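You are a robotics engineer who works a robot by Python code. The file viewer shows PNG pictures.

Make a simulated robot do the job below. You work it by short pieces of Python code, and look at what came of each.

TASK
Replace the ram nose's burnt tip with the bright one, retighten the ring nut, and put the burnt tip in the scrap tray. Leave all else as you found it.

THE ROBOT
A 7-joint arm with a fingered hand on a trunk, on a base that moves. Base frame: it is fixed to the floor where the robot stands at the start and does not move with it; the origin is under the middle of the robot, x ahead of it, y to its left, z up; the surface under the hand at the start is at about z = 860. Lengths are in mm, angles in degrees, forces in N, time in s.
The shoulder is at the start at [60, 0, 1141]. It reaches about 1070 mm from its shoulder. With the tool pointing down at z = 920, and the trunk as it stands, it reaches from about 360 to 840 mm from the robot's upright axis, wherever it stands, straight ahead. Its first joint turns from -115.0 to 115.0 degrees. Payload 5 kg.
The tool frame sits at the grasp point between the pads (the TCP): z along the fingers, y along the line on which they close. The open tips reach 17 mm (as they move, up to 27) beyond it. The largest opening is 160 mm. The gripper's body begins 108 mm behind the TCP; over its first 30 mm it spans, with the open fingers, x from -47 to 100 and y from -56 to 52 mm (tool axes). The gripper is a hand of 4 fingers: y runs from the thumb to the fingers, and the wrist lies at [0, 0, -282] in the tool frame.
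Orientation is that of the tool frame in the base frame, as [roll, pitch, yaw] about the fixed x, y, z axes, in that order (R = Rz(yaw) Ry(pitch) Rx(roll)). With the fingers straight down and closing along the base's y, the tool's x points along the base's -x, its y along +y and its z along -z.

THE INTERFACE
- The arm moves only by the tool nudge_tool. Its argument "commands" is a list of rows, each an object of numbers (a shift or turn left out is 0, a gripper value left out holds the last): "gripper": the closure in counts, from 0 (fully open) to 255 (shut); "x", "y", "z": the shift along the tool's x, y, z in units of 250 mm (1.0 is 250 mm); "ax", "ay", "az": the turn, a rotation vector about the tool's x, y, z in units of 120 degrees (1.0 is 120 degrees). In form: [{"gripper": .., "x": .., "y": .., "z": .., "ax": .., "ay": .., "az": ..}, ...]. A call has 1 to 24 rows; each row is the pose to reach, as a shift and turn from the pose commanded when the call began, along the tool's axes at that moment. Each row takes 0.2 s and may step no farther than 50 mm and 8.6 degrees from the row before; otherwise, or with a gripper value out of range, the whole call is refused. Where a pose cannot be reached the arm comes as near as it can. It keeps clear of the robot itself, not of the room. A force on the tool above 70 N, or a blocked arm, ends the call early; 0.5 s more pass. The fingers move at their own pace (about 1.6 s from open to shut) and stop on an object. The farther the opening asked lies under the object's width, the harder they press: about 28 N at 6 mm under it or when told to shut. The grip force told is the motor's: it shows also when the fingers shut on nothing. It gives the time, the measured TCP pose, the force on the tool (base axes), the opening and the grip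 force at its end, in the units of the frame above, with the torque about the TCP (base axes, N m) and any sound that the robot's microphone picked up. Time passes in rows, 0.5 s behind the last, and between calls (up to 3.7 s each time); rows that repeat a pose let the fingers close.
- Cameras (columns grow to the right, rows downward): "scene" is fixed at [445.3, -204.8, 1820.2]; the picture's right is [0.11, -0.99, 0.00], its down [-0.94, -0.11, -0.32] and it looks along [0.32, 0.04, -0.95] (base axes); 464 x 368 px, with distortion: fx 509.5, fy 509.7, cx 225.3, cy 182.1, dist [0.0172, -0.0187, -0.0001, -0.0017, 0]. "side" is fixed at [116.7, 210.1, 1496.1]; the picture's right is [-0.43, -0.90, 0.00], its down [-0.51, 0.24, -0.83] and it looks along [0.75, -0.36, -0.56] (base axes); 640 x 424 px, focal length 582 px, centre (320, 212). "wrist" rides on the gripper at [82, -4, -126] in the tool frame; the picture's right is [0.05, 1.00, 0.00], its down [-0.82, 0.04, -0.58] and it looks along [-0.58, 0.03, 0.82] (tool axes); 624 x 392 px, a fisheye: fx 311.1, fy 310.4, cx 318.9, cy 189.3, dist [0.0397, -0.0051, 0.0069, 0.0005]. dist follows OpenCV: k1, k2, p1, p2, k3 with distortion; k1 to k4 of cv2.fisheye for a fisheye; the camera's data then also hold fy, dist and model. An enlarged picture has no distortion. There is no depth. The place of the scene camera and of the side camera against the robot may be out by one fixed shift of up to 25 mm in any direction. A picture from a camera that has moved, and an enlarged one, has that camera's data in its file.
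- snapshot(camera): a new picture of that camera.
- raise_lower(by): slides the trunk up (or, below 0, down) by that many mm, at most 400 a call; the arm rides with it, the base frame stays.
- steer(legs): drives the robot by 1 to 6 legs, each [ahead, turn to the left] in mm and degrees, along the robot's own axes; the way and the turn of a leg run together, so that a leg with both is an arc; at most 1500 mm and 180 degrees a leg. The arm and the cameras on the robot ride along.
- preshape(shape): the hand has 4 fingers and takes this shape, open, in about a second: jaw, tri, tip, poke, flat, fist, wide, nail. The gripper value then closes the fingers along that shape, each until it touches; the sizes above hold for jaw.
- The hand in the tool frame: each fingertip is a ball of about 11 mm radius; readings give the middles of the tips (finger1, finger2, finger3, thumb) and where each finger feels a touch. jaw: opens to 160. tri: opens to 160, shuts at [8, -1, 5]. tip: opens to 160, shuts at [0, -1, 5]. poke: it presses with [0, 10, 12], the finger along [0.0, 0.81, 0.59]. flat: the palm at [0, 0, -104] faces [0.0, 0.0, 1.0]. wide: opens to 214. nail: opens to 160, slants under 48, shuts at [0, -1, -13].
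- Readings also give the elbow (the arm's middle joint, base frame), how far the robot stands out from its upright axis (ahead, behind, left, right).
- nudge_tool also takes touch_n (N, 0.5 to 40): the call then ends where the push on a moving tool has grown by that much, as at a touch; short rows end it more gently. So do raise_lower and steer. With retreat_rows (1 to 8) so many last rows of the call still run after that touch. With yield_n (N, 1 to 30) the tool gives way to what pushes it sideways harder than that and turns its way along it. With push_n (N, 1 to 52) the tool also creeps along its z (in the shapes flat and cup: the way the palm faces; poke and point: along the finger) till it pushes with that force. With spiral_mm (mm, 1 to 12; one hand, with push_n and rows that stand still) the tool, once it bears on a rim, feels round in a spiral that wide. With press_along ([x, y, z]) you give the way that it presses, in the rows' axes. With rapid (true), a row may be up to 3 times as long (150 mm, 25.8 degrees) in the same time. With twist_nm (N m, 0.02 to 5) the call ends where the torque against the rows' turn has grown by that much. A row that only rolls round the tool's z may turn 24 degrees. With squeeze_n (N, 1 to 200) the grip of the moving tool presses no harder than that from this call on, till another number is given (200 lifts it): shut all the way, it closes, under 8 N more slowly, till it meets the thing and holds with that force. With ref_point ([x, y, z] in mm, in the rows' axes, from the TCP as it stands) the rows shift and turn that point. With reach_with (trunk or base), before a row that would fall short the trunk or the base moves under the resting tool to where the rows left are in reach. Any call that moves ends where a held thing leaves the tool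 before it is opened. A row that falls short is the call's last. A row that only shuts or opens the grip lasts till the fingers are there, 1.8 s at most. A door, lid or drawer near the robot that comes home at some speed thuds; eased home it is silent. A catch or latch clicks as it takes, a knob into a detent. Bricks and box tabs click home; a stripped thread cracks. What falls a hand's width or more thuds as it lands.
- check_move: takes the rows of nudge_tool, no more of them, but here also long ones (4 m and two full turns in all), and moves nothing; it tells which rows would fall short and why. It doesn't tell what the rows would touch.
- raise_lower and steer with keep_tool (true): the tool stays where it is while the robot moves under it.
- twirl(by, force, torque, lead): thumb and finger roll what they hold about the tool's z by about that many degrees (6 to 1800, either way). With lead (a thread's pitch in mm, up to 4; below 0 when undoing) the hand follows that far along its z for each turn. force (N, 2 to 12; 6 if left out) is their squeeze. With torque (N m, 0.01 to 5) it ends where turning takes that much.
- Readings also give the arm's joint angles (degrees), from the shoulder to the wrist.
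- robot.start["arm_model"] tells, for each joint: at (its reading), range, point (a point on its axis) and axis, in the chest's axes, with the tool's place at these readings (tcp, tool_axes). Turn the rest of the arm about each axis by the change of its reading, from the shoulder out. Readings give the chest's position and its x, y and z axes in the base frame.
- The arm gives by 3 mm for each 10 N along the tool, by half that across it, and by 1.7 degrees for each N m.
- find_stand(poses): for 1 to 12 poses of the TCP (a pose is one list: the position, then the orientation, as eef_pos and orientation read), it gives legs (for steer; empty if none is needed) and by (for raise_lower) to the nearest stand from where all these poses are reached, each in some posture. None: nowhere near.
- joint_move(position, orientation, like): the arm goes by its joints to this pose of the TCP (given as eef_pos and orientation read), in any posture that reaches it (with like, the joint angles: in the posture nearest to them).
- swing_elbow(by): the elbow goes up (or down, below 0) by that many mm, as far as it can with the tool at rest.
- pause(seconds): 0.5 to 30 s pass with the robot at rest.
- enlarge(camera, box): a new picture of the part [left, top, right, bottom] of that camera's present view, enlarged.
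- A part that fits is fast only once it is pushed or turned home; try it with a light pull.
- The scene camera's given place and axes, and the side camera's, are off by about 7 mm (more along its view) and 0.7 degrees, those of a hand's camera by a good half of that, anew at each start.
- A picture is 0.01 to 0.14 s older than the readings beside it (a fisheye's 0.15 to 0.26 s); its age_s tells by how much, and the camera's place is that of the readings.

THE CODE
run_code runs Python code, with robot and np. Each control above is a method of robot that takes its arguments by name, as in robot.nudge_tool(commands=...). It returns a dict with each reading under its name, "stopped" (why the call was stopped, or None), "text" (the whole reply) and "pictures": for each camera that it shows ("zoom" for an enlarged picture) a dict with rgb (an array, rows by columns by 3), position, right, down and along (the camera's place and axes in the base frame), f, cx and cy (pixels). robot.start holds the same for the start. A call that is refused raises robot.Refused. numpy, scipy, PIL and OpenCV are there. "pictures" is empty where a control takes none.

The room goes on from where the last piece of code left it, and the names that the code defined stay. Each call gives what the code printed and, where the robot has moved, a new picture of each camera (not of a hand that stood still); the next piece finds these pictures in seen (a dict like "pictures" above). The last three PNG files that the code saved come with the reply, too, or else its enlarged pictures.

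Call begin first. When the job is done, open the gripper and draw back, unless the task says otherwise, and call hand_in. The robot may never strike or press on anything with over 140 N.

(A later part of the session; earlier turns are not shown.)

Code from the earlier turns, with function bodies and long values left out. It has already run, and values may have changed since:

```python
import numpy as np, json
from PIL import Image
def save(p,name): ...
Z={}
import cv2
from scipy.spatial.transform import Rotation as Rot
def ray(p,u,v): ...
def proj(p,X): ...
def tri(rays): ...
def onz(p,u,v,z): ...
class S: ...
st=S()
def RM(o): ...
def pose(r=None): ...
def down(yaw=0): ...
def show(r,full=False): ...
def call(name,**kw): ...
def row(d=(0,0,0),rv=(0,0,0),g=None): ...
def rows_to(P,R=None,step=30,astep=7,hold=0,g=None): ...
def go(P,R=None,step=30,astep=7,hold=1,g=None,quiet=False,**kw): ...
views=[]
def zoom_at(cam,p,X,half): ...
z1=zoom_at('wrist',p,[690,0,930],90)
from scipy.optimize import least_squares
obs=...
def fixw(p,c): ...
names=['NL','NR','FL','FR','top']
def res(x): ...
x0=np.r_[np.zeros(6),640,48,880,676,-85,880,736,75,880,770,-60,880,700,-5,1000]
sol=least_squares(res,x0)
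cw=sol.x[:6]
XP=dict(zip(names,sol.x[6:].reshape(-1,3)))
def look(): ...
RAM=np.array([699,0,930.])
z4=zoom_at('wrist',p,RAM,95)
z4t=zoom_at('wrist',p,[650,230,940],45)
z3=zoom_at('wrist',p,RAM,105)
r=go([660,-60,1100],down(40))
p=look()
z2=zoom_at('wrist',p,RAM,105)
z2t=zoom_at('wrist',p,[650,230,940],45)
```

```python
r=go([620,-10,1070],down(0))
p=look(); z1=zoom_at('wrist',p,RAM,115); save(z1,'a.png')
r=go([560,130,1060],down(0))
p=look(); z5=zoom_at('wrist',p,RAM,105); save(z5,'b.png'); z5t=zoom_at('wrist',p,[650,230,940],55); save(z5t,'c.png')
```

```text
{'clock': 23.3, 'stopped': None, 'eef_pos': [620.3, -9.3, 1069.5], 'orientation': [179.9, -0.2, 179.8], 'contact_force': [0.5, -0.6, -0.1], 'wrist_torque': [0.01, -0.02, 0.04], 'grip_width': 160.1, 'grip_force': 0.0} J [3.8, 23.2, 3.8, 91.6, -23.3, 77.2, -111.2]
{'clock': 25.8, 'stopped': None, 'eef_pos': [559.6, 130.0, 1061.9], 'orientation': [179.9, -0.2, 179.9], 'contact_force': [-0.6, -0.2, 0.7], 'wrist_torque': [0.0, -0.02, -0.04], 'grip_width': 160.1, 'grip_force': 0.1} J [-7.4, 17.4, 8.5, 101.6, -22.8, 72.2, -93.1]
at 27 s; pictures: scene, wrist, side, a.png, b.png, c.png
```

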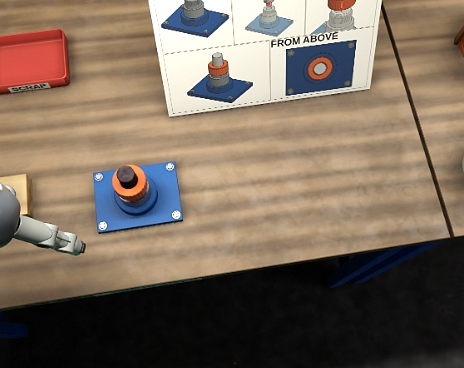

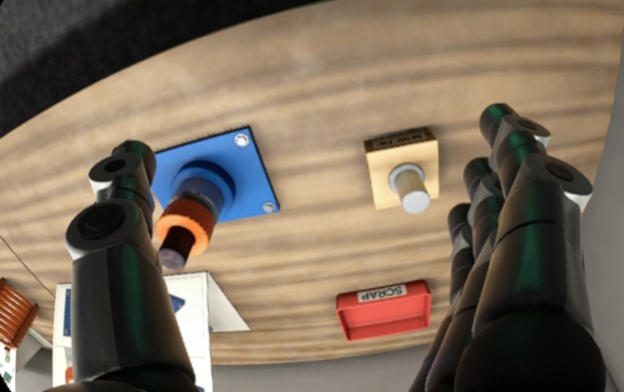

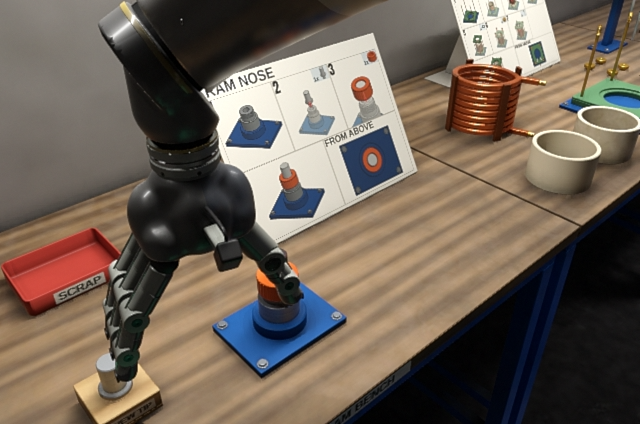

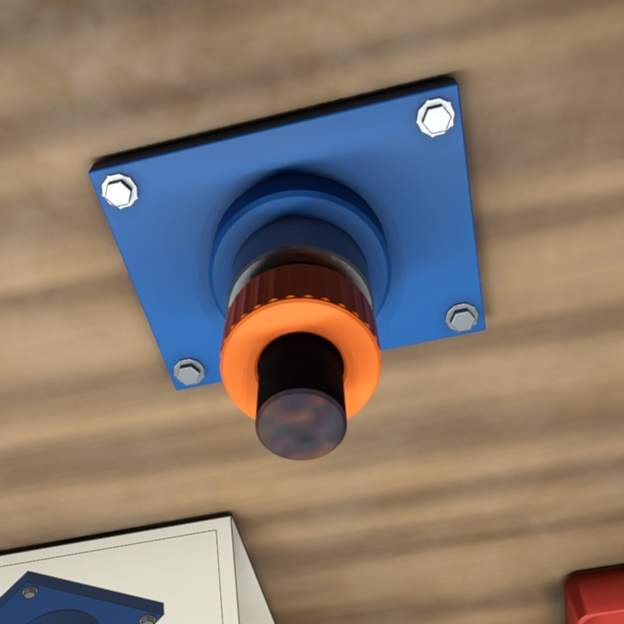

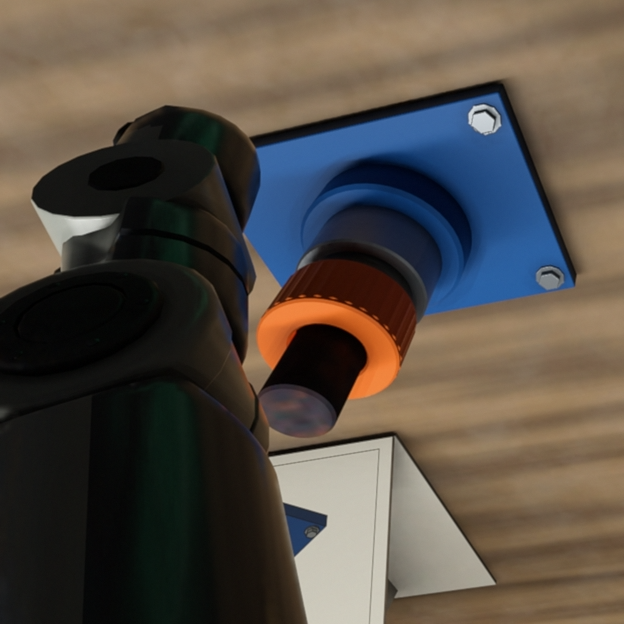

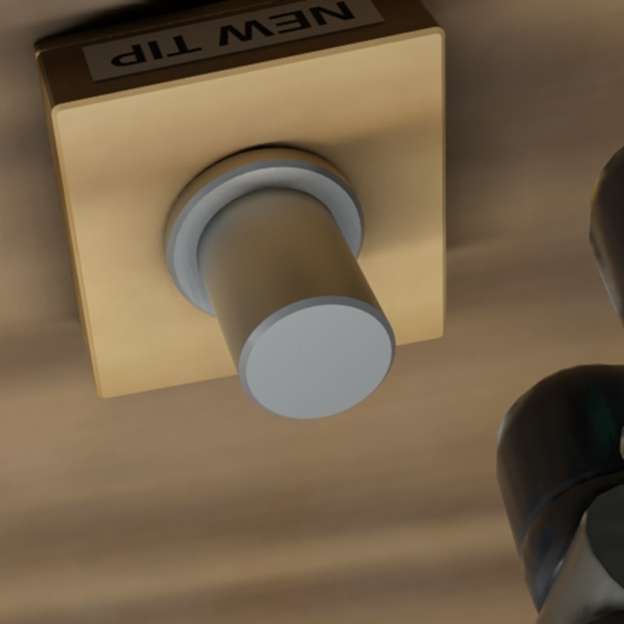

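```python
obs=[(Z['w_ram'],dict(NL=(465,152),NR=(109,232),FL=(544,376),top=(244,507))),
(z4,dict(FL=(96,181),FR=(456,88),NL=(175,423),NR=(486,354),top=(296,362))),
(z3,dict(NL=(142,151),FL=(386,88),NR=(236,447),FR=(434,406),top=(304,421))),
(z2,dict(NR=(192,99),NL=(481,250),FR=(103,302),top=(299,427))),
(z1,dict(NL=(435,119),NR=(118,192),FL=(462,318),FR=(189,373),top=(301,425))),
(z5,dict(NL=(484,121),FL=(549,279),top=(298,411)))]
# nominal mount from the mean of readings
mt=np.mean([p['pose'][1].T@(p['position']-p['pose'][0]) for p,_ in obs]+[p['pose'][1].T@(p['position']-p['pose'][0]) for p in views],0)
mR=Rot.from_matrix([p['pose'][1].T@np.c_[p['right'],p['down'],p['along']] for p in [o[0] for o in obs]+views]).mean().as_matrix()
print(mt,mR)
def fixw(p,c,w=0.5):
    q=dict(p); P,R=p['pose']
    Rc=np.c_[p['right'],p['down'],p['along']]
    Rm=Rot.from_matrix([Rc,R@mR]).mean(weights=[w+1e-9,1-w+1e-9]).as_matrix()
    Pm=w*p['position']+(1-w)*(P+R@mt)
    dR=R@Rot.from_rotvec(c[3:6],degrees=True).as_matrix()@R.T
    q['position']=Pm+R@c[:3]
    M=dR@Rm; q['right'],q['down'],q['along']=M.T
    return q
for w in(0,0.5,1):
    def res(x):
        c=x[:6]; X=dict(zip(names,x[6:].reshape(-1,3))); o=[]
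        for p,d in obs:
            q=fixw(p,c,w)
            for k,uv in d.items(): o+=list((proj(q,X[k])-uv)/2)
        o+=list(c[:3]/4)+list(c[3:]/0.5)
        return np.array(o)
    sol=least_squares(res,x0); c_=sol.x[:6]; X_=dict(zip(names,sol.x[6:].reshape(-1,3)))
    print(w,c_,X_,'rms',np.sqrt(np.mean((res(sol.x)[:-6]*2)**2)))
    print(np.mean([X_[k] for k in names[:4]],0))
    if w==0.5: cw=c_;XP=X_
for i,p in enumerate([z4t,z2t]): save(p,f'{"ab"[i]}.png')
```

```text
[  81.93   -4.14 -125.42] [[ 0.05 -0.82 -0.58]
 [ 1.    0.04  0.03]
 [ 0.   -0.58  0.82]]
0 [-5.09  5.62  0.36  0.03  0.19  0.54] {'NL': array([634.25,  52.92, 879.79]), 'NR': array([671.29, -79.76, 879.47]), 'FL': array([728.19,  79.04, 879.39]), 'FR': array([765.05, -53.5 , 879.84]), 'top': array([ 699.95,   -0.32, 1000.89])} rms 1.0913336277120578
[699.7   -0.33 879.62]
0.5 [-3.94  3.82  0.2  -0.15  0.09  0.07] {'NL': array([633.7 ,  52.92, 879.17]), 'NR': array([671.75, -79.94, 878.8 ]), 'FL': array([727.72,  79.81, 879.  ]), 'FR': array([765.67, -52.72, 879.27]), 'top': array([ 700.05,   -0.08, 1000.29])} rms 1.0501655090245536
[699.71   0.02 879.06]
1 [-2.79  1.99  0.04 -0.32 -0.01 -0.4 ] {'NL': array([633.14,  52.93, 878.57]), 'NR': array([672.2 , -80.13, 878.14]), 'FL': array([727.25,  80.56, 878.63]), 'FR': array([766.3 , -51.94, 878.72]), 'top': array([700.16,   0.16, 999.7 ])} rms 1.4410554925035102
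[699.72   0.36 878.51]
at 27 s; pictures: a.png, b.png
```

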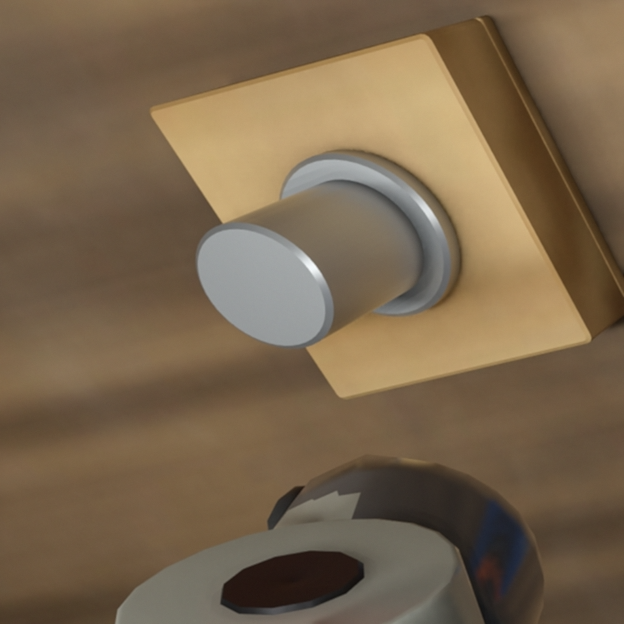

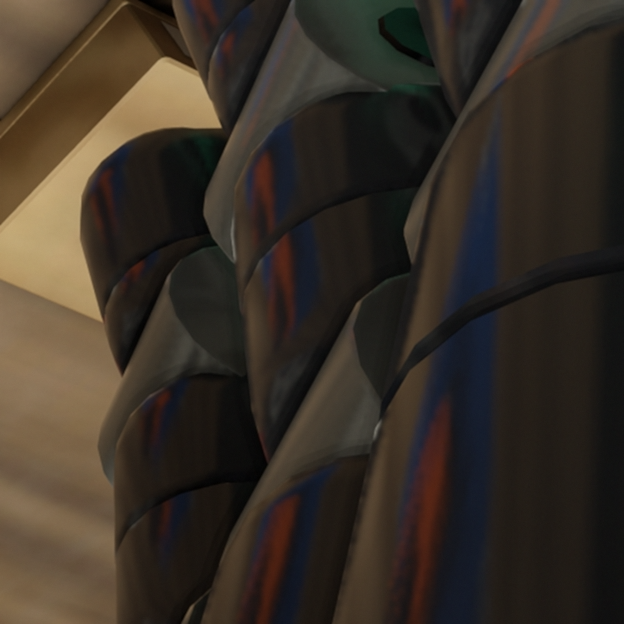

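```python
W=lambda p: fixw(p,cw,0.5)
NT,e=tri([ray(W(z5t),317,359),ray(W(z4t),262,286),ray(W(Z['w_tip']),352,465)]); print('new tip top',NT,e)
XP['nt']=NT
def fixf(p,c):
    q=dict(p); dR=Rot.from_rotvec(c[3:6],degrees=True).as_matrix()
    q['position']=p['position']+c[:3]
    for k in('right','down','along'): q[k]=dR@p[k]
    return q
def fitf(o):
    def res(c):
        r=[]
        for p,k,uv in o: r+=list((proj(fixf(p,c),XP[k])-uv)/1.0)
        return np.r_[r,c[:3]/15,c[3:]/0.7]
    s=least_squares(res,np.zeros(6)); print(s.x,res(s.x)); return s.x
cs=fitf([(Z['side_ram'],'top',(311,66)),(Z['side_ram'],'NL',(273,350)),(Z['side_ram'],'NR',(470,223)),(Z['side_ram'],'FL',(166,247)),(Z['side_tip'],'nt',(268,143))])
cc=fitf([(Z['scene_ram'],'top',(171,98)),(Z['scene_ram'],'NL',(77,314)),(Z['scene_ram'],'NR',(381,269)),(Z['scene_ram'],'FL',(59,110)),(Z['scene_ram'],'FR',(354,67))])
SD=lambda p: fixf(p,cs); SC=lambda p: fixf(p,cc)
def overlay(p,circs,name,scale=1.5):
    im=cv2.resize(p['rgb'],None,fx=scale,fy=scale,interpolation=cv2.INTER_CUBIC)
    for C,rad in circs:
        for a in np.linspace(0,2*np.pi,48,endpoint=False):
            u,v=(proj(p,np.array(C)+rad*np.array([np.cos(a),np.sin(a),0]))+0.5)*scale-0.5
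            cv2.circle(im,(int(round(u)),int(round(v))),1,(0,255,0),-1)
    Image.fromarray(im).save(name)
def fitcirc(items,x0,fix=None):
    # items: (picture,[pixels on the rim]); horizontal circle
    def res(x):
        o=[]
        for p,uvs in items:
            for u,v in uvs: o.append(np.linalg.norm(onz(p,u,v,x[2])[:2]-x[:2])-x[3])
        if fix is not None:
            for i,val in fix.items(): o.append((x[i]-val)*10)
        return o
    s=least_squares(res,x0); return s.x,np.array(res(s.x))
print('nut top',fitcirc([(W(z1),[(221,364),(381,364),(300,299),(245,321),(357,322)]),(W(z3),[(220,372),(387,368),(302,295)]),(W(z4),[(207,330),(389,325),(298,235),(300,420)]),(SD(Z['side_ram']),[(258,118),(369,118),(313,152)])],[700,0,965,28]))
print('tip top',fitcirc([(W(z1),[(256,425),(347,424),(301,389),(301,460)]),(W(z3),[(257,421),(351,419),(304,378),(304,463)]),(W(z4),[(245,362),(347,361),(296,310),(297,413)])],[700,0,1000,14]))
print('new top',fitcirc([(W(z5t),[(239,367),(395,352),(322,296),(312,418)]),(W(z4t),[(196,266),(335,305),(235,223),(290,348)])],[*NT,14]))
print('new flange',fitcirc([(W(z5t),[(167,248),(364,230),(270,158)]),(W(z4t),[(330,153),(446,258),(395,314)]),(SD(Z['side_tip']),[(220,262),(377,232),(290,306)])],[NT[0],NT[1],905,20]))
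print('block corners',[tri([ray(W(z5t),*a),ray(W(z4t),*b)]) for a,b in [((52,108),(592,343)),((444,28),(340,398)),((100,398),(430,35)),((444,337),(150,110))]])
sd=SD(robot.start['pictures']['side']); sc=SC(robot.start['pictures']['scene'])
for uv in[(2,266),(96,229),(125,259),(29,306)]: print('tray',onz(sd,*uv,885))
zz=SD(robot.enlarge(camera='side',box=[240,240,320,340])['pictures']['zoom'])
overlay(SD(Z['side_ram']),[((700,0,z),r) for z,r in[(1000,14),(966,27),(940,27),(925,28),(893,38)]],'a.png',2)
```

```text
new tip top [662.61 239.12 943.63] [0.2, 0.1, 0.3]
[ 2.11  5.96  5.27  0.2   0.76 -0.21] [-0.46 -0.48  0.43  0.41 -0.36  0.28  0.51  0.11 -0.07 -0.16  0.14  0.4
  0.35  0.29  1.08 -0.3 ]
[-10.44   7.57 -13.04  -0.27  -0.21   0.47] [-0.14  0.67 -1.06 -0.45  0.55 -1.32  0.21  0.62  0.48  0.45 -0.7   0.5
 -0.87 -0.39 -0.3   0.67]
nut top (array([699.92,  -0.24, 967.37,  28.96]), array([ 0.02,  0.11,  0.38, -0.58, -0.91, -0.3 ,  0.16,  0.15,  0.32,
        0.06, -0.44,  0.13,  0.04,  0.52,  0.34]))
tip top (array([699.86,  -0.19, 999.91,  14.85]), array([ 0.12,  0.03,  0.12, -0.04, -0.25, -0.02, -0.  ,  0.17,  0.09,
       -0.18, -0.05,  0.01]))
new top (array([662.51, 238.56, 943.9 ,  14.94]), array([-0.46,  0.35, -0.2 ,  0.19, -0.26,  0.62, -0.14, -0.1 ]))
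new flange (array([662.39, 239.22, 902.03,  20.82]), array([ 0.24, -0.02, -0.49, -0.13, -0.61, -0.11,  0.02,  0.59,  0.51]))
block corners [(array([634.99, 189.39, 897.58]), [0.4, 0.4]), (array([613.81, 265.81, 896.59]), [0.3, 0.3]), (array([711.25, 211.14, 896.46]), [0.9, 0.9]), (array([689.57, 286.85, 896.98]), [0.7, 0.7])]
tray [999.98 364.6  885.  ]
tray [1038.93  211.32  885.  ]
tray [931.7  180.63 885.  ]
tray [881.17 331.08 885.  ]
at 27 s; pictures: a.png
```

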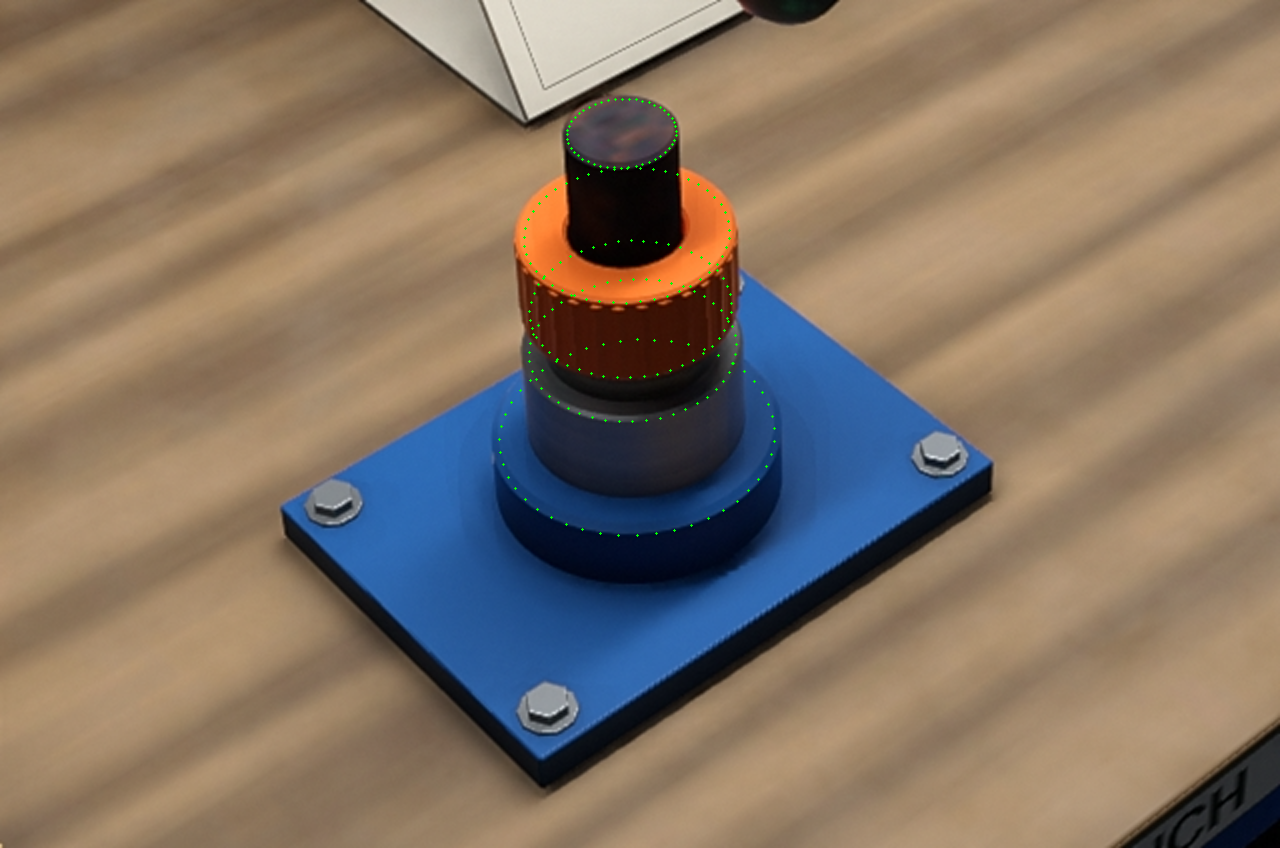

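```python
r=go([640,0,1100],down(-20))
def grip(g,n=1,**kw):
    return call('nudge_tool',commands=[row(g=g)]*n,**kw)
for sh in['tri','tip','jaw']:
    r=call('preshape',shape=sh); print(sh,r['grip_width'],r['fingertips'])
    for g in(100,140,165,200,225):
        r=grip(g,2); print(g,r['grip_width'],r['fingertips'])
        if g==165:
            save(r['pictures']['side'],f'{sh}.png') if 'side' in r['pictures'] else None
```

```text
{'clock': 28.5, 'stopped': None, 'eef_pos': [640.5, 2.4, 1099.2], 'orientation': [-180.0, 0.2, 160.1], 'contact_force': [0.1, -0.1, 0.5], 'wrist_torque': [0.02, 0.02, 0.03], 'grip_width': 160.1, 'grip_force': 0.1} J [0.8, 24.4, 1.6, 85.3, -24.7, 83.1, -93.1]
tri 160.1 [[30.2, 90.1, 5.9], [0.6, 90.3, 6.1], [-29.4, 124.0, -14.7], [0.6, -92.5, 3.6]]
100 95.9 [[29.9, 58.8, 6.1], [-0.4, 58.9, 5.3], [-29.9, 123.0, -12.6], [-0.7, -60.9, 3.9]]
140 71.5 [[30.1, 47.2, 5.6], [-0.1, 46.8, 6.2], [-29.1, 122.1, -11.4], [0.2, -47.6, 3.8]]
165 54.8 [[30.1, 37.8, 7.3], [0.2, 37.8, 7.1], [-30.1, 123.4, -14.2], [-0.5, -40.5, 4.1]]
200 34.5 [[30.5, 26.5, 5.2], [-0.1, 27.1, 6.6], [-29.9, 117.9, -9.5], [0.1, -29.7, 3.6]]
225 18.3 [[30.2, 19.8, 6.0], [-0.3, 19.6, 5.7], [-29.9, 123.6, -14.1], [-0.2, -20.4, 4.3]]
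tip 160.0 [[29.5, 115.5, -7.8], [0.2, 88.9, 7.0], [-29.8, 123.8, -15.3], [-0.1, -88.3, 6.7]]
100 96.1 [[29.9, 124.7, -15.1], [-0.2, 58.3, 6.1], [-30.2, 125.2, -15.2], [0.1, -61.8, 4.1]]
140 70.8 [[30.1, 123.8, -13.6], [-0.4, 45.8, 6.7], [-29.8, 124.7, -14.3], [0.1, -48.2, 3.3]]
165 56.0 [[30.1, 125.3, -14.8], [0.0, 38.3, 6.2], [-29.8, 124.9, -15.7], [-0.2, -40.6, 3.5]]
200 35.5 [[30.3, 124.1, -15.1], [-0.1, 27.8, 5.7], [-29.4, 118.8, -9.5], [-0.2, -29.6, 3.8]]
225 17.9 [[29.4, 120.3, -10.8], [0.3, 18.9, 6.1], [-30.4, 124.4, -13.6], [-0.5, -22.5, 3.7]]
jaw 159.7 [[30.3, 92.4, 6.2], [0.2, 88.2, 6.9], [-30.2, 88.5, 9.6], [0.2, -90.0, 6.1]]
100 96.5 [[30.1, 58.5, 6.4], [0.0, 58.8, 6.2], [-30.0, 58.1, 6.5], [0.2, -61.8, 4.1]]
140 71.3 [[30.5, 46.2, 6.3], [0.4, 45.5, 7.1], [-30.0, 46.1, 5.7], [0.1, -47.9, 4.2]]
165 54.9 [[30.4, 37.3, 6.7], [0.3, 37.3, 6.7], [-29.7, 38.0, 5.5], [-0.1, -40.7, 3.8]]
200 34.4 [[30.1, 27.1, 5.9], [0.3, 26.8, 6.3], [-30.3, 27.7, 6.3], [0.2, -27.9, 4.1]]
225 18.3 [[29.4, 20.1, 6.6], [0.5, 19.8, 6.5], [-29.3, 20.5, 5.8], [0.6, -20.2, 3.8]]
at 54 s; pictures: scene, wrist, side
```

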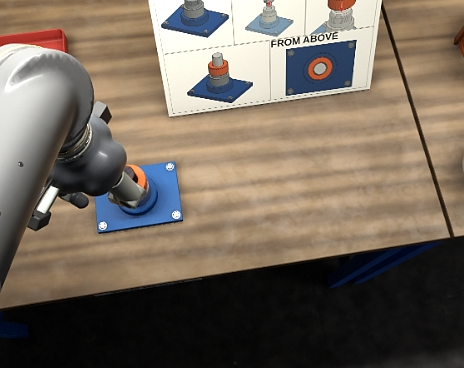

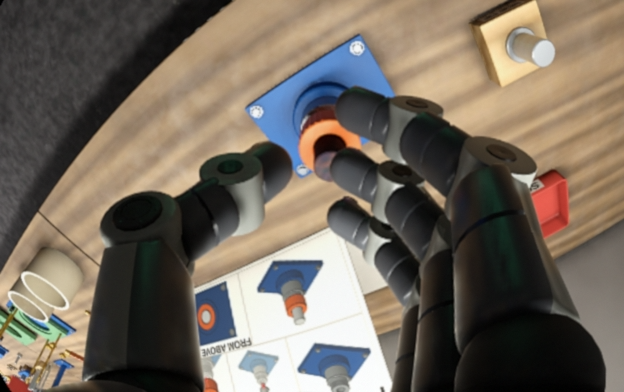

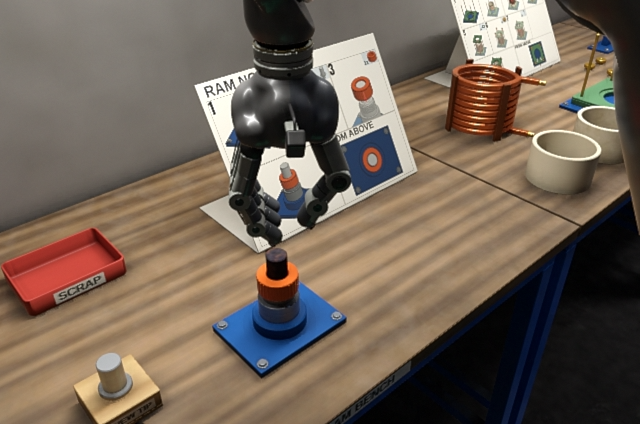

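```python
print([onz(sc,*uv,860) for uv in[(170,116),(372,89)]],[onz(sc,*uv,860) for uv in[(0,306),(454,237)]])
C=np.array([699.9,-0.2])
PIN=np.array([0,-1.,0])
def at(xy,z,yaw):
    R=down(yaw); return np.array([xy[0],xy[1],z])-R@PIN,R
def G(w): return 255*(1-w/160)
grip(G(90),2)
go(*at(C,1050,-150),hold=2)
go(*at(C,1050,-150),hold=2)
r=go(*at(C,960,-150),step=12,hold=2,touch_n=6)
r=call('pause',seconds=0.7); print(r['text'])
z=robot.enlarge(camera='side',box=[200,200,360,360])['pictures']['zoom']; save(z,'a.png')
```

```text
[array([881.2 , -33.28, 860.  ]), array([ 995.39, -442.98,  860.  ])] [array([469.42, 210.63, 860.  ]), array([ 697.94, -607.02,  860.  ])]
{'clock': 60.1, 'stopped': None, 'eef_pos': [699.1, -2.0, 1049.1], 'orientation': [179.8, 0.0, 29.8], 'contact_force': [-0.4, 0.1, -0.2], 'wrist_torque': [0.02, -0.01, -0.03], 'grip_width': 89.5, 'grip_force': 0.0} J [-15.6, 37.6, -25.1, 74.9, -8.4, 83.8, 26.0]
{'clock': 60.9, 'stopped': None, 'eef_pos': [701.9, -2.4, 1053.1], 'orientation': [-179.8, 0.1, 30.2], 'contact_force': [0.3, -0.3, -0.4], 'wrist_torque': [-0.03, 0.0, 0.04], 'grip_width': 89.5, 'grip_force': 0.1} J [-15.3, 38.0, -24.8, 74.0, -8.6, 84.9, 25.2]
{'clock': 65.1, 'stopped': None, 'eef_pos': [699.6, -2.5, 957.9], 'orientation': [-179.8, 0.1, 30.2], 'contact_force': [0.3, 0.2, 0.6], 'wrist_torque': [0.0, -0.02, 0.01], 'grip_width': 89.5, 'grip_force': 0.1} J [-14.6, 42.8, -23.0, 80.1, -1.9, 71.5, 28.3]
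clock: 65.8
eef_pos: [699.7, -2.3, 958.0]
orientation: [-179.8, 0.0, 30.2]
contact_force: [-0.5, -0.4, -0.1]
mean force: [-0.26, -0.03, 0.01]
wrist_torque: [0.0, 0.0, 0.0]
grip_width: 89.5
grip_force: 0.1
shape: jaw
fingertips: [[30.3, 55.3, 6.4], [0.0, 55.5, 6.8], [-29.9, 54.8, 7.1], [-0.1, -56.8, 4.0]]
joint angles: [-14.7, 42.8, -23.0, 80.1, -1.9, 71.5, 28.3]
elbow: [343.4, 59.6, 1401.6]
trunk travel left (down, up): [-750.0, 240.0]
robot x, y, heading: [2.9, 1.2, -0.2]
stands out: [795.0, 302.0, 345.0, 345.0]
chest position: [-0.3, -0.1, 1140.5]
chest axes: [[1.0, 0.0, -0.0001], [0.0, 1.0, -0.0001], [0.0001, 0.0001, 1.0]]
at 66 s; pictures: scene, wrist, side, a.png
```

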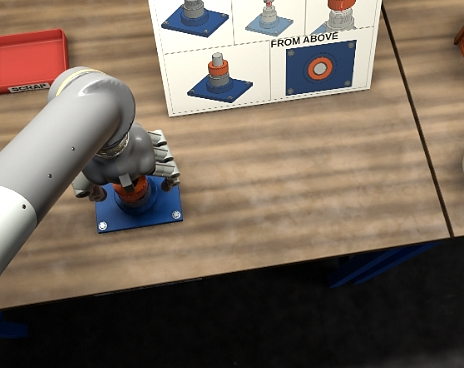

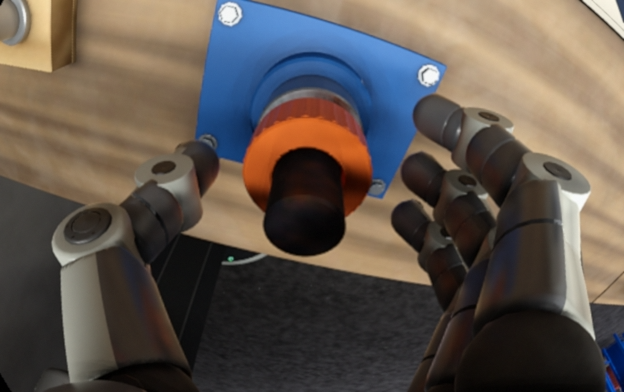

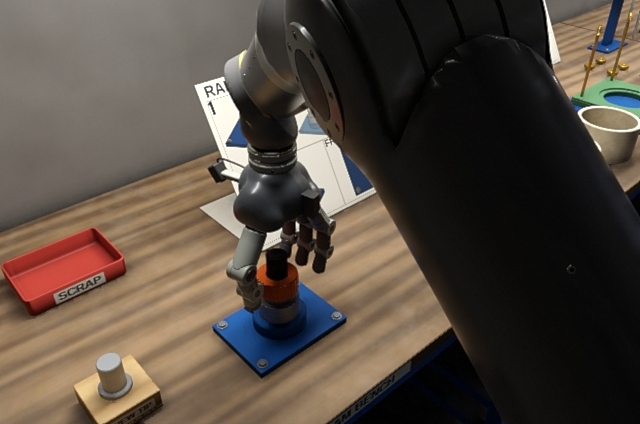

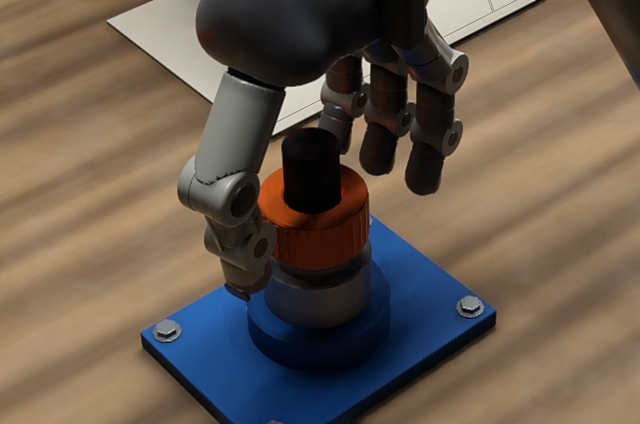

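```python
def rel(dw=(0,0,0),yaw=0,n=1,hold=1,g=None,**kw):
    # shift in base axes; yaw CCW from above, about the pinch centre
    P,R=pose(); d=R.T@np.array(dw,float)
    rows=[row(d*(i+1)/n,(0,0,-yaw*(i+1)/n),g) for i in range(n)]; rows+=[rows[-1]]*hold
    if yaw: kw.setdefault('ref_point',PIN.tolist())
    return call('nudge_tool',commands=rows,**kw)
def rest(t=0.6,full=False):
    r=call('pause',seconds=t); brief(r,full); return r
def brief(r,full=False):
    if full: print(r['text']); return
    extra=[l for l in r['text'].split('\n') if not l.startswith(('clock','eef_pos','orientation','contact_force','mean force','wrist_torque','grip_','shape','fingertips','joint angles','elbow','trunk','robot x','stands','chest','at ','joints allow'))]
    print('t',r['clock'],'P',r['eef_pos'],'O',r['orientation'],'F',r.get('mean force',r['contact_force']),'T',r['wrist_torque'],'w',r['grip_width'],'gf',r['grip_force'],'J7',r['joint angles'][6],'STOP' if r['stopped'] else '',r['stopped'] or '',extra)
brief(rel((0.6,1.2,2))); rest()
r=grip(G(62),2); brief(r)
r=grip(255,4); brief(r,True)
rest(1,True)
```

```text
t 66.4 P [700.9, 0.6, 961.1] O [-179.8, 0.0, 30.2] F [0.4, -0.1, 0.4] T [0.02, 0.01, 0.02] w 89.5 gf 0.0 J7 28.4   []
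t 67.0 P [700.9, 0.5, 961.0] O [-179.8, 0.0, 30.2] F [-0.1, -0.06, 0.76] T [0.01, -0.02, -0.03] w 89.5 gf 0.0 J7 28.4   []
t 68.3 P [700.9, 0.3, 961.1] O [-179.8, 0.0, 30.2] F [0.31, 0.15, 0.08] T [0.0, 0.02, 0.01] w 62.1 gf 0.0 J7 28.4   []
clock: 70.0
eef_pos: [701.2, -0.9, 961.1]
orientation: [-179.9, 0.0, 30.2]
contact_force: [0.7, -1.5, -0.2]
mean force: [0.12, -0.16, -0.07]
wrist_torque: [-0.03, 0.03, -0.01]
grip_width: 46.8
grip_force: 0.1
shape: jaw
fingertips: [[30.2, 23.8, 6.3], [-0.6, 38.6, 5.7], [-31.0, 22.4, 6.6], [-0.4, -41.9, 3.6]]
touch: [[22.8, 17.5, 4.8], -, [-23.4, 17.3, 6.1], -]
joint angles: [-14.8, 42.7, -23.1, 79.9, -2.1, 71.8, 28.4]
elbow: [347.5, 60.7, 1399.9]
joints allow a turn about the tool's z of: [220.0, -230.0]
trunk travel left (down, up): [-750.0, 240.0]
robot x, y, heading: [2.9, 1.2, -0.2]
stands out: [796.0, 302.0, 345.0, 345.0]
chest position: [-0.3, -0.2, 1140.5]
chest axes: [[1.0, -0.0001, -0.0001], [0.0001, 1.0, 0.0], [0.0001, 0.0, 1.0]]
clock: 71.0
eef_pos: [700.7, -0.4, 959.3]
orientation: [-179.9, 0.1, 30.3]
contact_force: [-0.8, -0.3, 0.7]
mean force: [-0.32, -0.24, -0.18]
wrist_torque: [-0.03, -0.03, 0.01]
grip_width: 42.6
grip_force: 28.0
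shape: jaw
fingertips: [[30.8, 20.2, 6.1], [-0.8, 35.2, 6.5], [-29.6, 21.1, 6.6], [0.2, -37.9, 3.0]]
touch: [[23.8, 15.1, 4.7], [0.1, 28.7, 5.9], [-23.9, 16.0, 5.5], [0.0, -29.0, 2.5]]
joint angles: [-14.8, 42.8, -23.1, 79.9, -2.1, 71.8, 28.4]
elbow: [347.5, 60.7, 1399.9]
trunk travel left (down, up): [-750.0, 240.0]
robot x, y, heading: [2.9, 1.2, -0.2]
stands out: [795.0, 302.0, 345.0, 345.0]
chest position: [-0.3, -0.1, 1140.5]
chest axes: [[1.0, 0.0001, -0.0001], [-0.0001, 1.0, -0.0001], [0.0001, 0.0001, 1.0]]
at 71 s; pictures: scene, wrist, side
```

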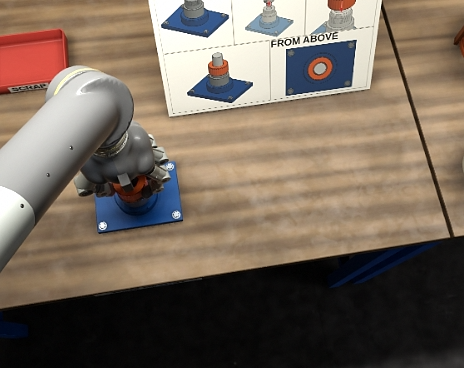

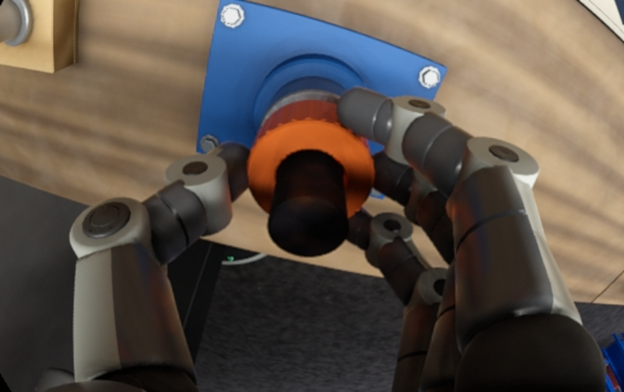

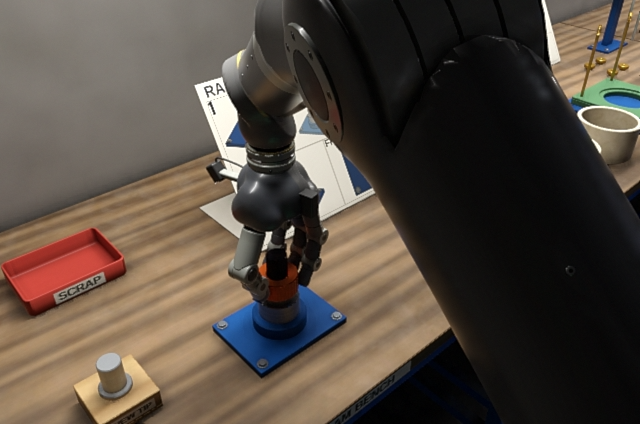

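```python
PIN=np.array([0,-0.3,0])
Z['nut0']=robot.enlarge(camera='wrist',box=[230,80,400,260])['pictures']['zoom']
for i in range(10):
    r=rel(yaw=2.0,n=1,hold=0); brief(r)
print(r['text'])
```

```text
t 72.0 P [700.7, -0.4, 959.5] O [-179.9, 0.1, 31.7] F [-0.6, -0.4, -2.2] T [-0.06, -0.02, -0.08] w 42.8 gf 28.4 J7 27.2   ['touch: [[24.2, 16.0, 5.4], [-0.5, 29.0, 6.0], [-24.3, 16.0, 4.8], [-0.2, -28.5, 3.0]]']
t 72.7 P [700.7, -0.3, 959.6] O [180.0, 0.0, 34.2] F [-0.4, 0.0, -3.2] T [-0.04, 0.01, -0.01] w 42.7 gf 27.6 J7 25.3   ['touch: [[23.8, 16.1, 4.4], [0.0, 29.0, 6.5], [-24.2, 15.7, 6.4], [0.0, -28.8, 3.6]]']
t 73.2 P [700.7, -0.3, 959.6] O [179.9, -0.1, 35.9] F [-1.9, 0.5, -3.1] T [-0.02, 0.01, -0.05] w 42.7 gf 28.0 J7 23.7   ['touch: [[23.7, 14.9, 6.0], [-0.2, 29.5, 6.1], [-24.4, 16.1, 6.6], [0.2, -29.4, 3.2]]']
t 73.6 P [700.7, -0.3, 959.7] O [-180.0, 0.1, 37.7] F [-1.4, -1.0, -3.3] T [-0.01, -0.02, -0.05] w 42.5 gf 27.4 J7 22.1   ['touch: [[23.3, 15.5, 6.5], [-0.4, 28.9, 5.6], [-23.8, 16.2, 5.7], [0.5, -29.0, 3.0]]']
t 74.1 P [699.5, -0.1, 959.5] O [179.7, 0.1, 39.7] F [-1.4, -2.5, -3.4] T [-0.01, -0.03, -0.05] w 42.2 gf 28.3 J7 20.6   ['touch: [[24.5, 16.7, 6.4], [0.8, 28.9, 6.7], [-24.1, 16.2, 5.1], [0.3, -29.2, 2.8]]']
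t 74.5 P [699.5, -0.1, 959.4] O [179.7, 0.0, 41.8] F [-0.9, -3.7, -0.6] T [-0.06, -0.02, -0.04] w 42.2 gf 28.0 J7 18.8   ['touch: [[23.8, 15.1, 6.5], [0.2, 28.8, 5.5], [-23.7, 15.7, 6.2], [0.4, -29.1, 3.0]]']
t 75.0 P [699.4, -0.1, 959.4] O [179.9, -0.3, 43.8] F [-0.7, -3.0, 0.4] T [-0.11, -0.07, -0.05] w 42.2 gf 28.1 J7 17.0   ['touch: [[24.0, 15.2, 6.4], [0.8, 29.3, 6.0], [-24.5, 15.9, 6.0], [-0.2, -28.8, 2.9]]']
t 75.4 P [699.6, -0.1, 959.4] O [179.7, -0.2, 45.7] F [-3.7, -3.3, -0.1] T [-0.09, 0.02, -0.05] w 42.2 gf 28.4 J7 15.4   ['touch: [[24.5, 14.9, 6.5], [0.5, 28.6, 5.3], [-23.2, 16.4, 5.5], [0.2, -28.5, 3.4]]']
t 75.8 P [699.6, -0.1, 959.5] O [179.9, 0.2, 47.6] F [-4.4, -2.5, -0.1] T [-0.08, -0.08, -0.05] w 41.8 gf 28.1 J7 13.7   ['touch: [[23.7, 14.6, 6.3], [0.1, 28.3, 6.0], [-22.8, 15.5, 5.4], [0.5, -29.1, 3.5]]']
t 76.2 P [699.6, -0.1, 959.4] O [180.0, 0.0, 49.9] F [-4.2, -3.8, -0.4] T [-0.06, -0.04, -0.06] w 41.8 gf 28.1 J7 11.7   ['touch: [[23.7, 15.8, 5.7], [0.4, 27.5, 5.7], [-23.6, 16.4, 5.9], [0.4, -29.1, 3.1]]']
clock: 76.2
eef_pos: [699.6, -0.1, 959.4]
orientation: [180.0, 0.0, 49.9]
contact_force: [-4.2, -3.8, -0.4]
wrist_torque: [-0.06, -0.04, -0.06]
grip_width: 41.8
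grip_force: 28.1
shape: jaw
fingertips: [[30.8, 20.2, 6.1], [0.2, 35.4, 6.0], [-29.8, 19.5, 6.0], [0.2, -37.9, 3.0]]
touch: [[23.7, 15.8, 5.7], [0.4, 27.5, 5.7], [-23.6, 16.4, 5.9], [0.4, -29.1, 3.1]]
joint angles: [-12.0, 41.9, -18.4, 80.1, -5.7, 70.8, 11.7]
elbow: [344.1, 47.0, 1406.4]
joints allow a turn about the tool's z of: [240.0, -210.0]
trunk travel left (down, up): [-750.0, 240.0]
robot x, y, heading: [2.9, 1.2, -0.2]
stands out: [782.0, 302.0, 345.0, 345.0]
chest position: [-0.5, -0.5, 1140.5]
chest axes: [[1.0, 0.0, 0.0], [0.0, 1.0, 0.0003], [0.0, -0.0003, 1.0]]
at 76 s; pictures: scene, wrist, side, 090_zoom.png
```

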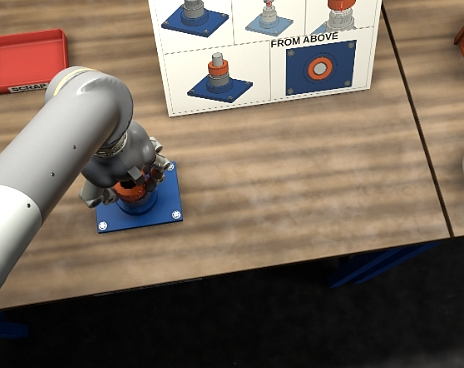

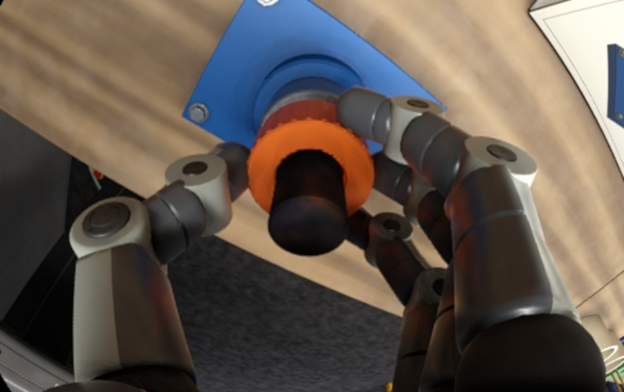

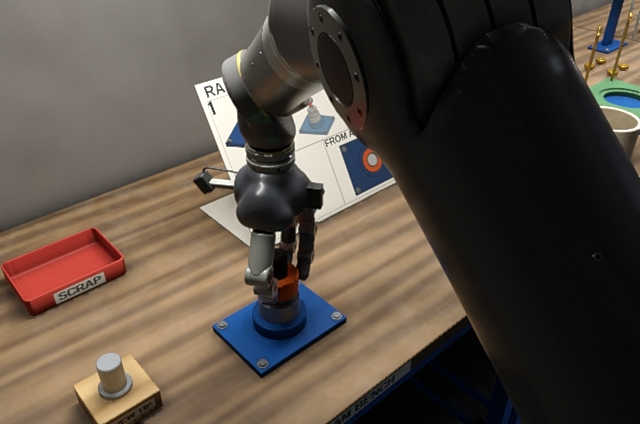

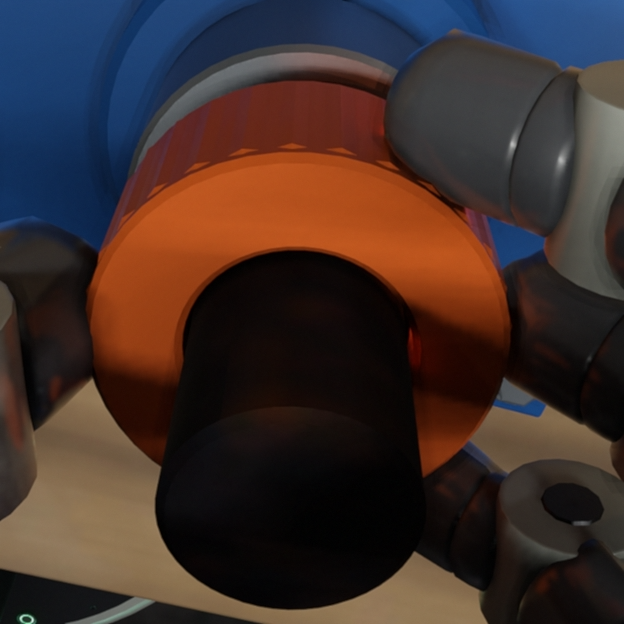

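```python
turned=20
rest()
z=robot.enlarge(camera='wrist',box=[230,80,400,260])['pictures']['zoom']; save(z,'a.png')
def relax(r=None,k=0.13,kz=0.25,fz=0):
    F=np.array(call('pause',seconds=0.5)['mean force'])
    return np.array([F[0]*k,F[1]*k,(F[2]-fz)*kz]),F
for i in range(4):
    d,F=relax(); print('F',F)
    r=rel(d+[0,0,0.25],yaw=40,n=6,hold=1,twist_nm=0.8); brief(r); turned+=40
    if r['stopped']: break
rest()
z=robot.enlarge(camera='wrist',box=[230,80,400,260])['pictures']['zoom']; save(z,'b.png')
z=robot.enlarge(camera='side',box=[230,230,330,340])['pictures']['zoom']; save(z,'c.png')
```

```text
t 76.8 P [699.6, -0.1, 959.5] O [180.0, 0.1, 50.0] F [-4.44, -3.03, 0.13] T [-0.04, -0.07, -0.06] w 41.8 gf 28.0 J7 11.6   ['touch: [[23.4, 15.0, 6.4], [0.6, 28.1, 6.4], [-24.5, 16.3, 6.4], [0.0, -28.9, 3.4]]']
F [-4.49 -2.86 -0.6 ]
t 78.9 P [699.7, -0.1, 959.8] O [179.6, 0.2, 90.2] F [-4.6, 0.0, -0.4] T [0.01, -0.04, -0.07] w 41.7 gf 28.3 J7 -23.4   ['touch: [[23.9, 15.6, 6.1], [0.2, 27.1, 5.1], [-23.9, 14.7, 6.2], [-0.8, -28.8, 2.8]]']
F [-3.92 -1.35 -0.22]
t 81.0 P [699.5, -0.1, 960.8] O [179.8, 0.2, 129.8] F [-2.3, -2.0, 0.1] T [0.09, -0.06, -0.03] w 41.3 gf 27.5 J7 -58.7   ['touch: [[24.1, 14.5, 6.9], [0.0, 28.5, 6.7], [-24.4, 14.7, 6.0], [0.4, -28.5, 2.4]]']
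F [-1.04 -2.45  0.42]
t 83.1 P [699.3, -0.1, 961.2] O [179.8, 0.1, 170.0] F [-0.5, -0.3, 0.1] T [0.05, 0.03, -0.06] w 40.4 gf 28.1 J7 -95.0   ['touch: [[23.9, 14.6, 7.2], [-0.2, 28.1, 7.0], [-24.0, 15.1, 6.2], [-0.4, -27.9, 3.6]]']
F [0.55 0.   0.05]
t 85.1 P [699.9, 0.2, 961.9] O [179.7, 0.0, -149.9] F [0.1, -0.7, -0.3] T [0.0, 0.04, -0.06] w 40.4 gf 28.4 J7 -132.2   ['touch: [[23.4, 14.5, 6.8], [0.2, 28.2, 5.3], [-23.8, 15.0, 6.4], [0.6, -29.4, 4.0]]']
t 85.7 P [699.9, 0.2, 961.9] O [179.8, 0.0, -149.9] F [-0.13, -0.85, 0.01] T [-0.02, 0.05, 0.02] w 40.4 gf 27.6 J7 -132.1   ['touch: [[23.9, 14.7, 7.1], [0.2, 28.7, 5.8], [-24.1, 15.1, 5.7], [-0.2, -28.5, 3.8]]']
at 86 s; pictures: scene, wrist, side, a.png, b.png, c.png
```

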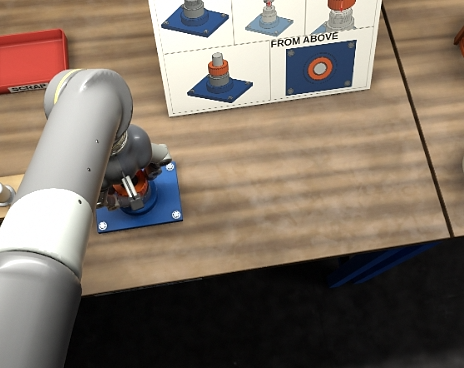

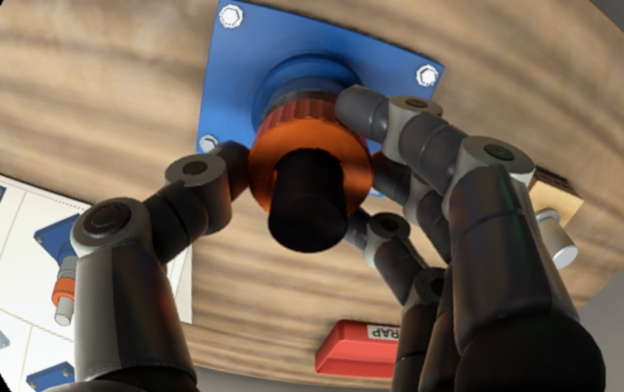

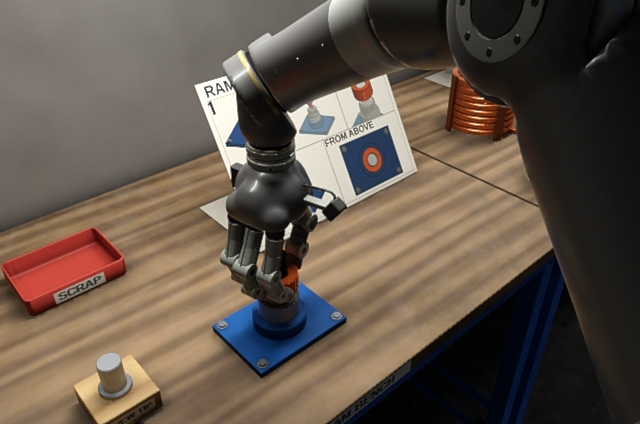

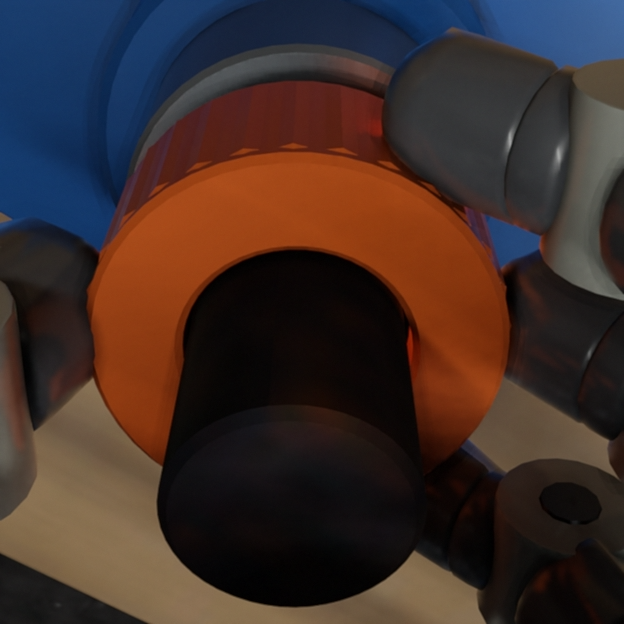

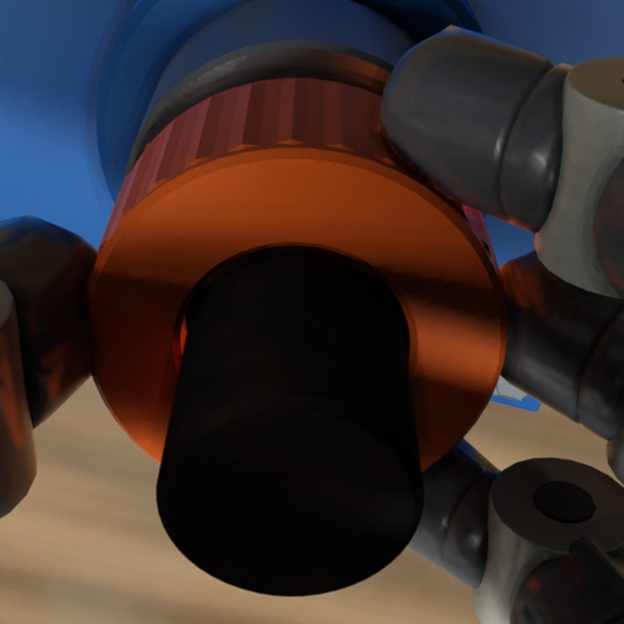

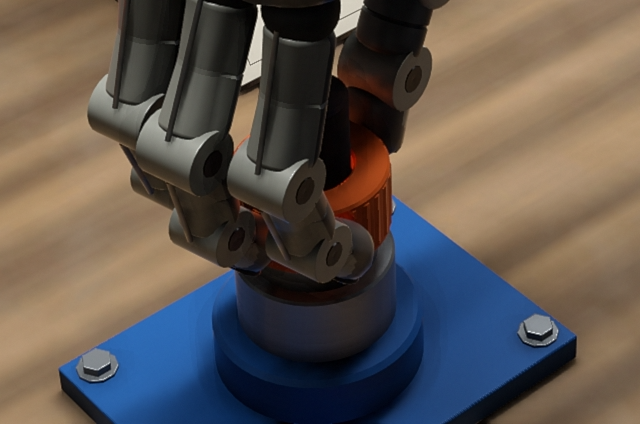

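```python
def pulltest(h=2.0):
    rel((0,0,h),n=2,hold=0); r=call('pause',seconds=0.5); F=r['mean force']; print('pull',r['eef_pos'],F)
    rel((0,0,-h),n=1,hold=0)
    return F[2]
def regrip(yaw):
    grip(G(78),1); call('pause',seconds=0.5)
    r=rel(yaw=yaw,n=int(np.ceil(abs(yaw)/8)),hold=1); 
    grip(G(60),1); grip(255,2); r=call('pause',seconds=1.2); brief(r)
    return r
def stroke(total,lead,seg=45,tw=0.8):
    global turned
    n=int(round(abs(total)/seg)); a=total/n
    for i in range(n):
        d,F=relax()
        r=rel(d+[0,0,lead*a/360],yaw=a,n=int(np.ceil(abs(a)/7)),hold=1,twist_nm=tw); turned+=a
        print(turned,'F0',F,'P',r['eef_pos'],'yaw',r['orientation'],'F',r['contact_force'],'T',r['wrist_torque'],r['stopped'] or '', [l for l in r['text'].split('\n') if 'sound' in l or 'heard' in l])
        if r['stopped']: return r
    return r
fz=pulltest()
if fz<-2.5:
    regrip(-180); stroke(180,3); pulltest()
rest()
z=robot.enlarge(camera='wrist',box=[230,80,400,260])['pictures']['zoom']; save(z,'b.png')
z=robot.enlarge(camera='side',box=[230,230,330,340])['pictures']['zoom']; save(z,'c.png')
```

```text
pull [700.0, 0.2, 962.2] [-0.45, -0.64, -3.92]
t 98.3 P [698.3, 0.6, 960.7] O [-180.0, 0.0, 30.1] F [0.07, -0.32, 0.28] T [-0.06, -0.04, 0.01] w 42.3 gf 27.6 J7 28.8   ['touch: [[24.0, 17.8, 5.1], [0.0, 29.0, 5.7], [-23.8, 15.7, 6.1], [0.1, -27.8, 4.3]]']
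225.0 F0 [-0.73  0.42  0.7 ] P [698.5, -0.1, 961.3] yaw [179.9, 0.0, 75.0] F [-1.4, -2.5, 0.2] T [-0.03, -0.08, -0.04]  []
270.0 F0 [-1.46 -2.73  0.02] P [699.9, -0.9, 961.5] yaw [179.6, 0.0, 120.0] F [-0.4, -1.1, -0.8] T [0.04, -0.07, -0.03]  []
315.0 F0 [-0.8  -0.37 -0.32] P [700.4, -0.9, 961.9] yaw [179.8, -0.2, 165.3] F [2.7, -0.1, -0.9] T [0.1, -0.05, -0.07]  []
360.0 F0 [ 3.37 -0.15 -1.66] P [700.4, -0.4, 961.8] yaw [179.9, 0.1, -149.9] F [2.9, -0.4, 1.4] T [-0.03, 0.01, -0.04]  []
pull [700.4, -0.3, 961.9] [3.68, -0.36, -1.23]
t 109.6 P [700.4, -0.3, 961.8] O [179.9, 0.0, -150.0] F [3.29, -0.45, -0.21] T [-0.03, 0.0, -0.05] w 41.7 gf 28.2 J7 -132.0   ['touch: [[24.0, 16.6, 6.3], [0.8, 29.4, 6.2], [-23.8, 14.6, 6.3], [-0.1, -27.8, 3.6]]']
at 110 s; pictures: scene, wrist, side, b.png, c.png
```

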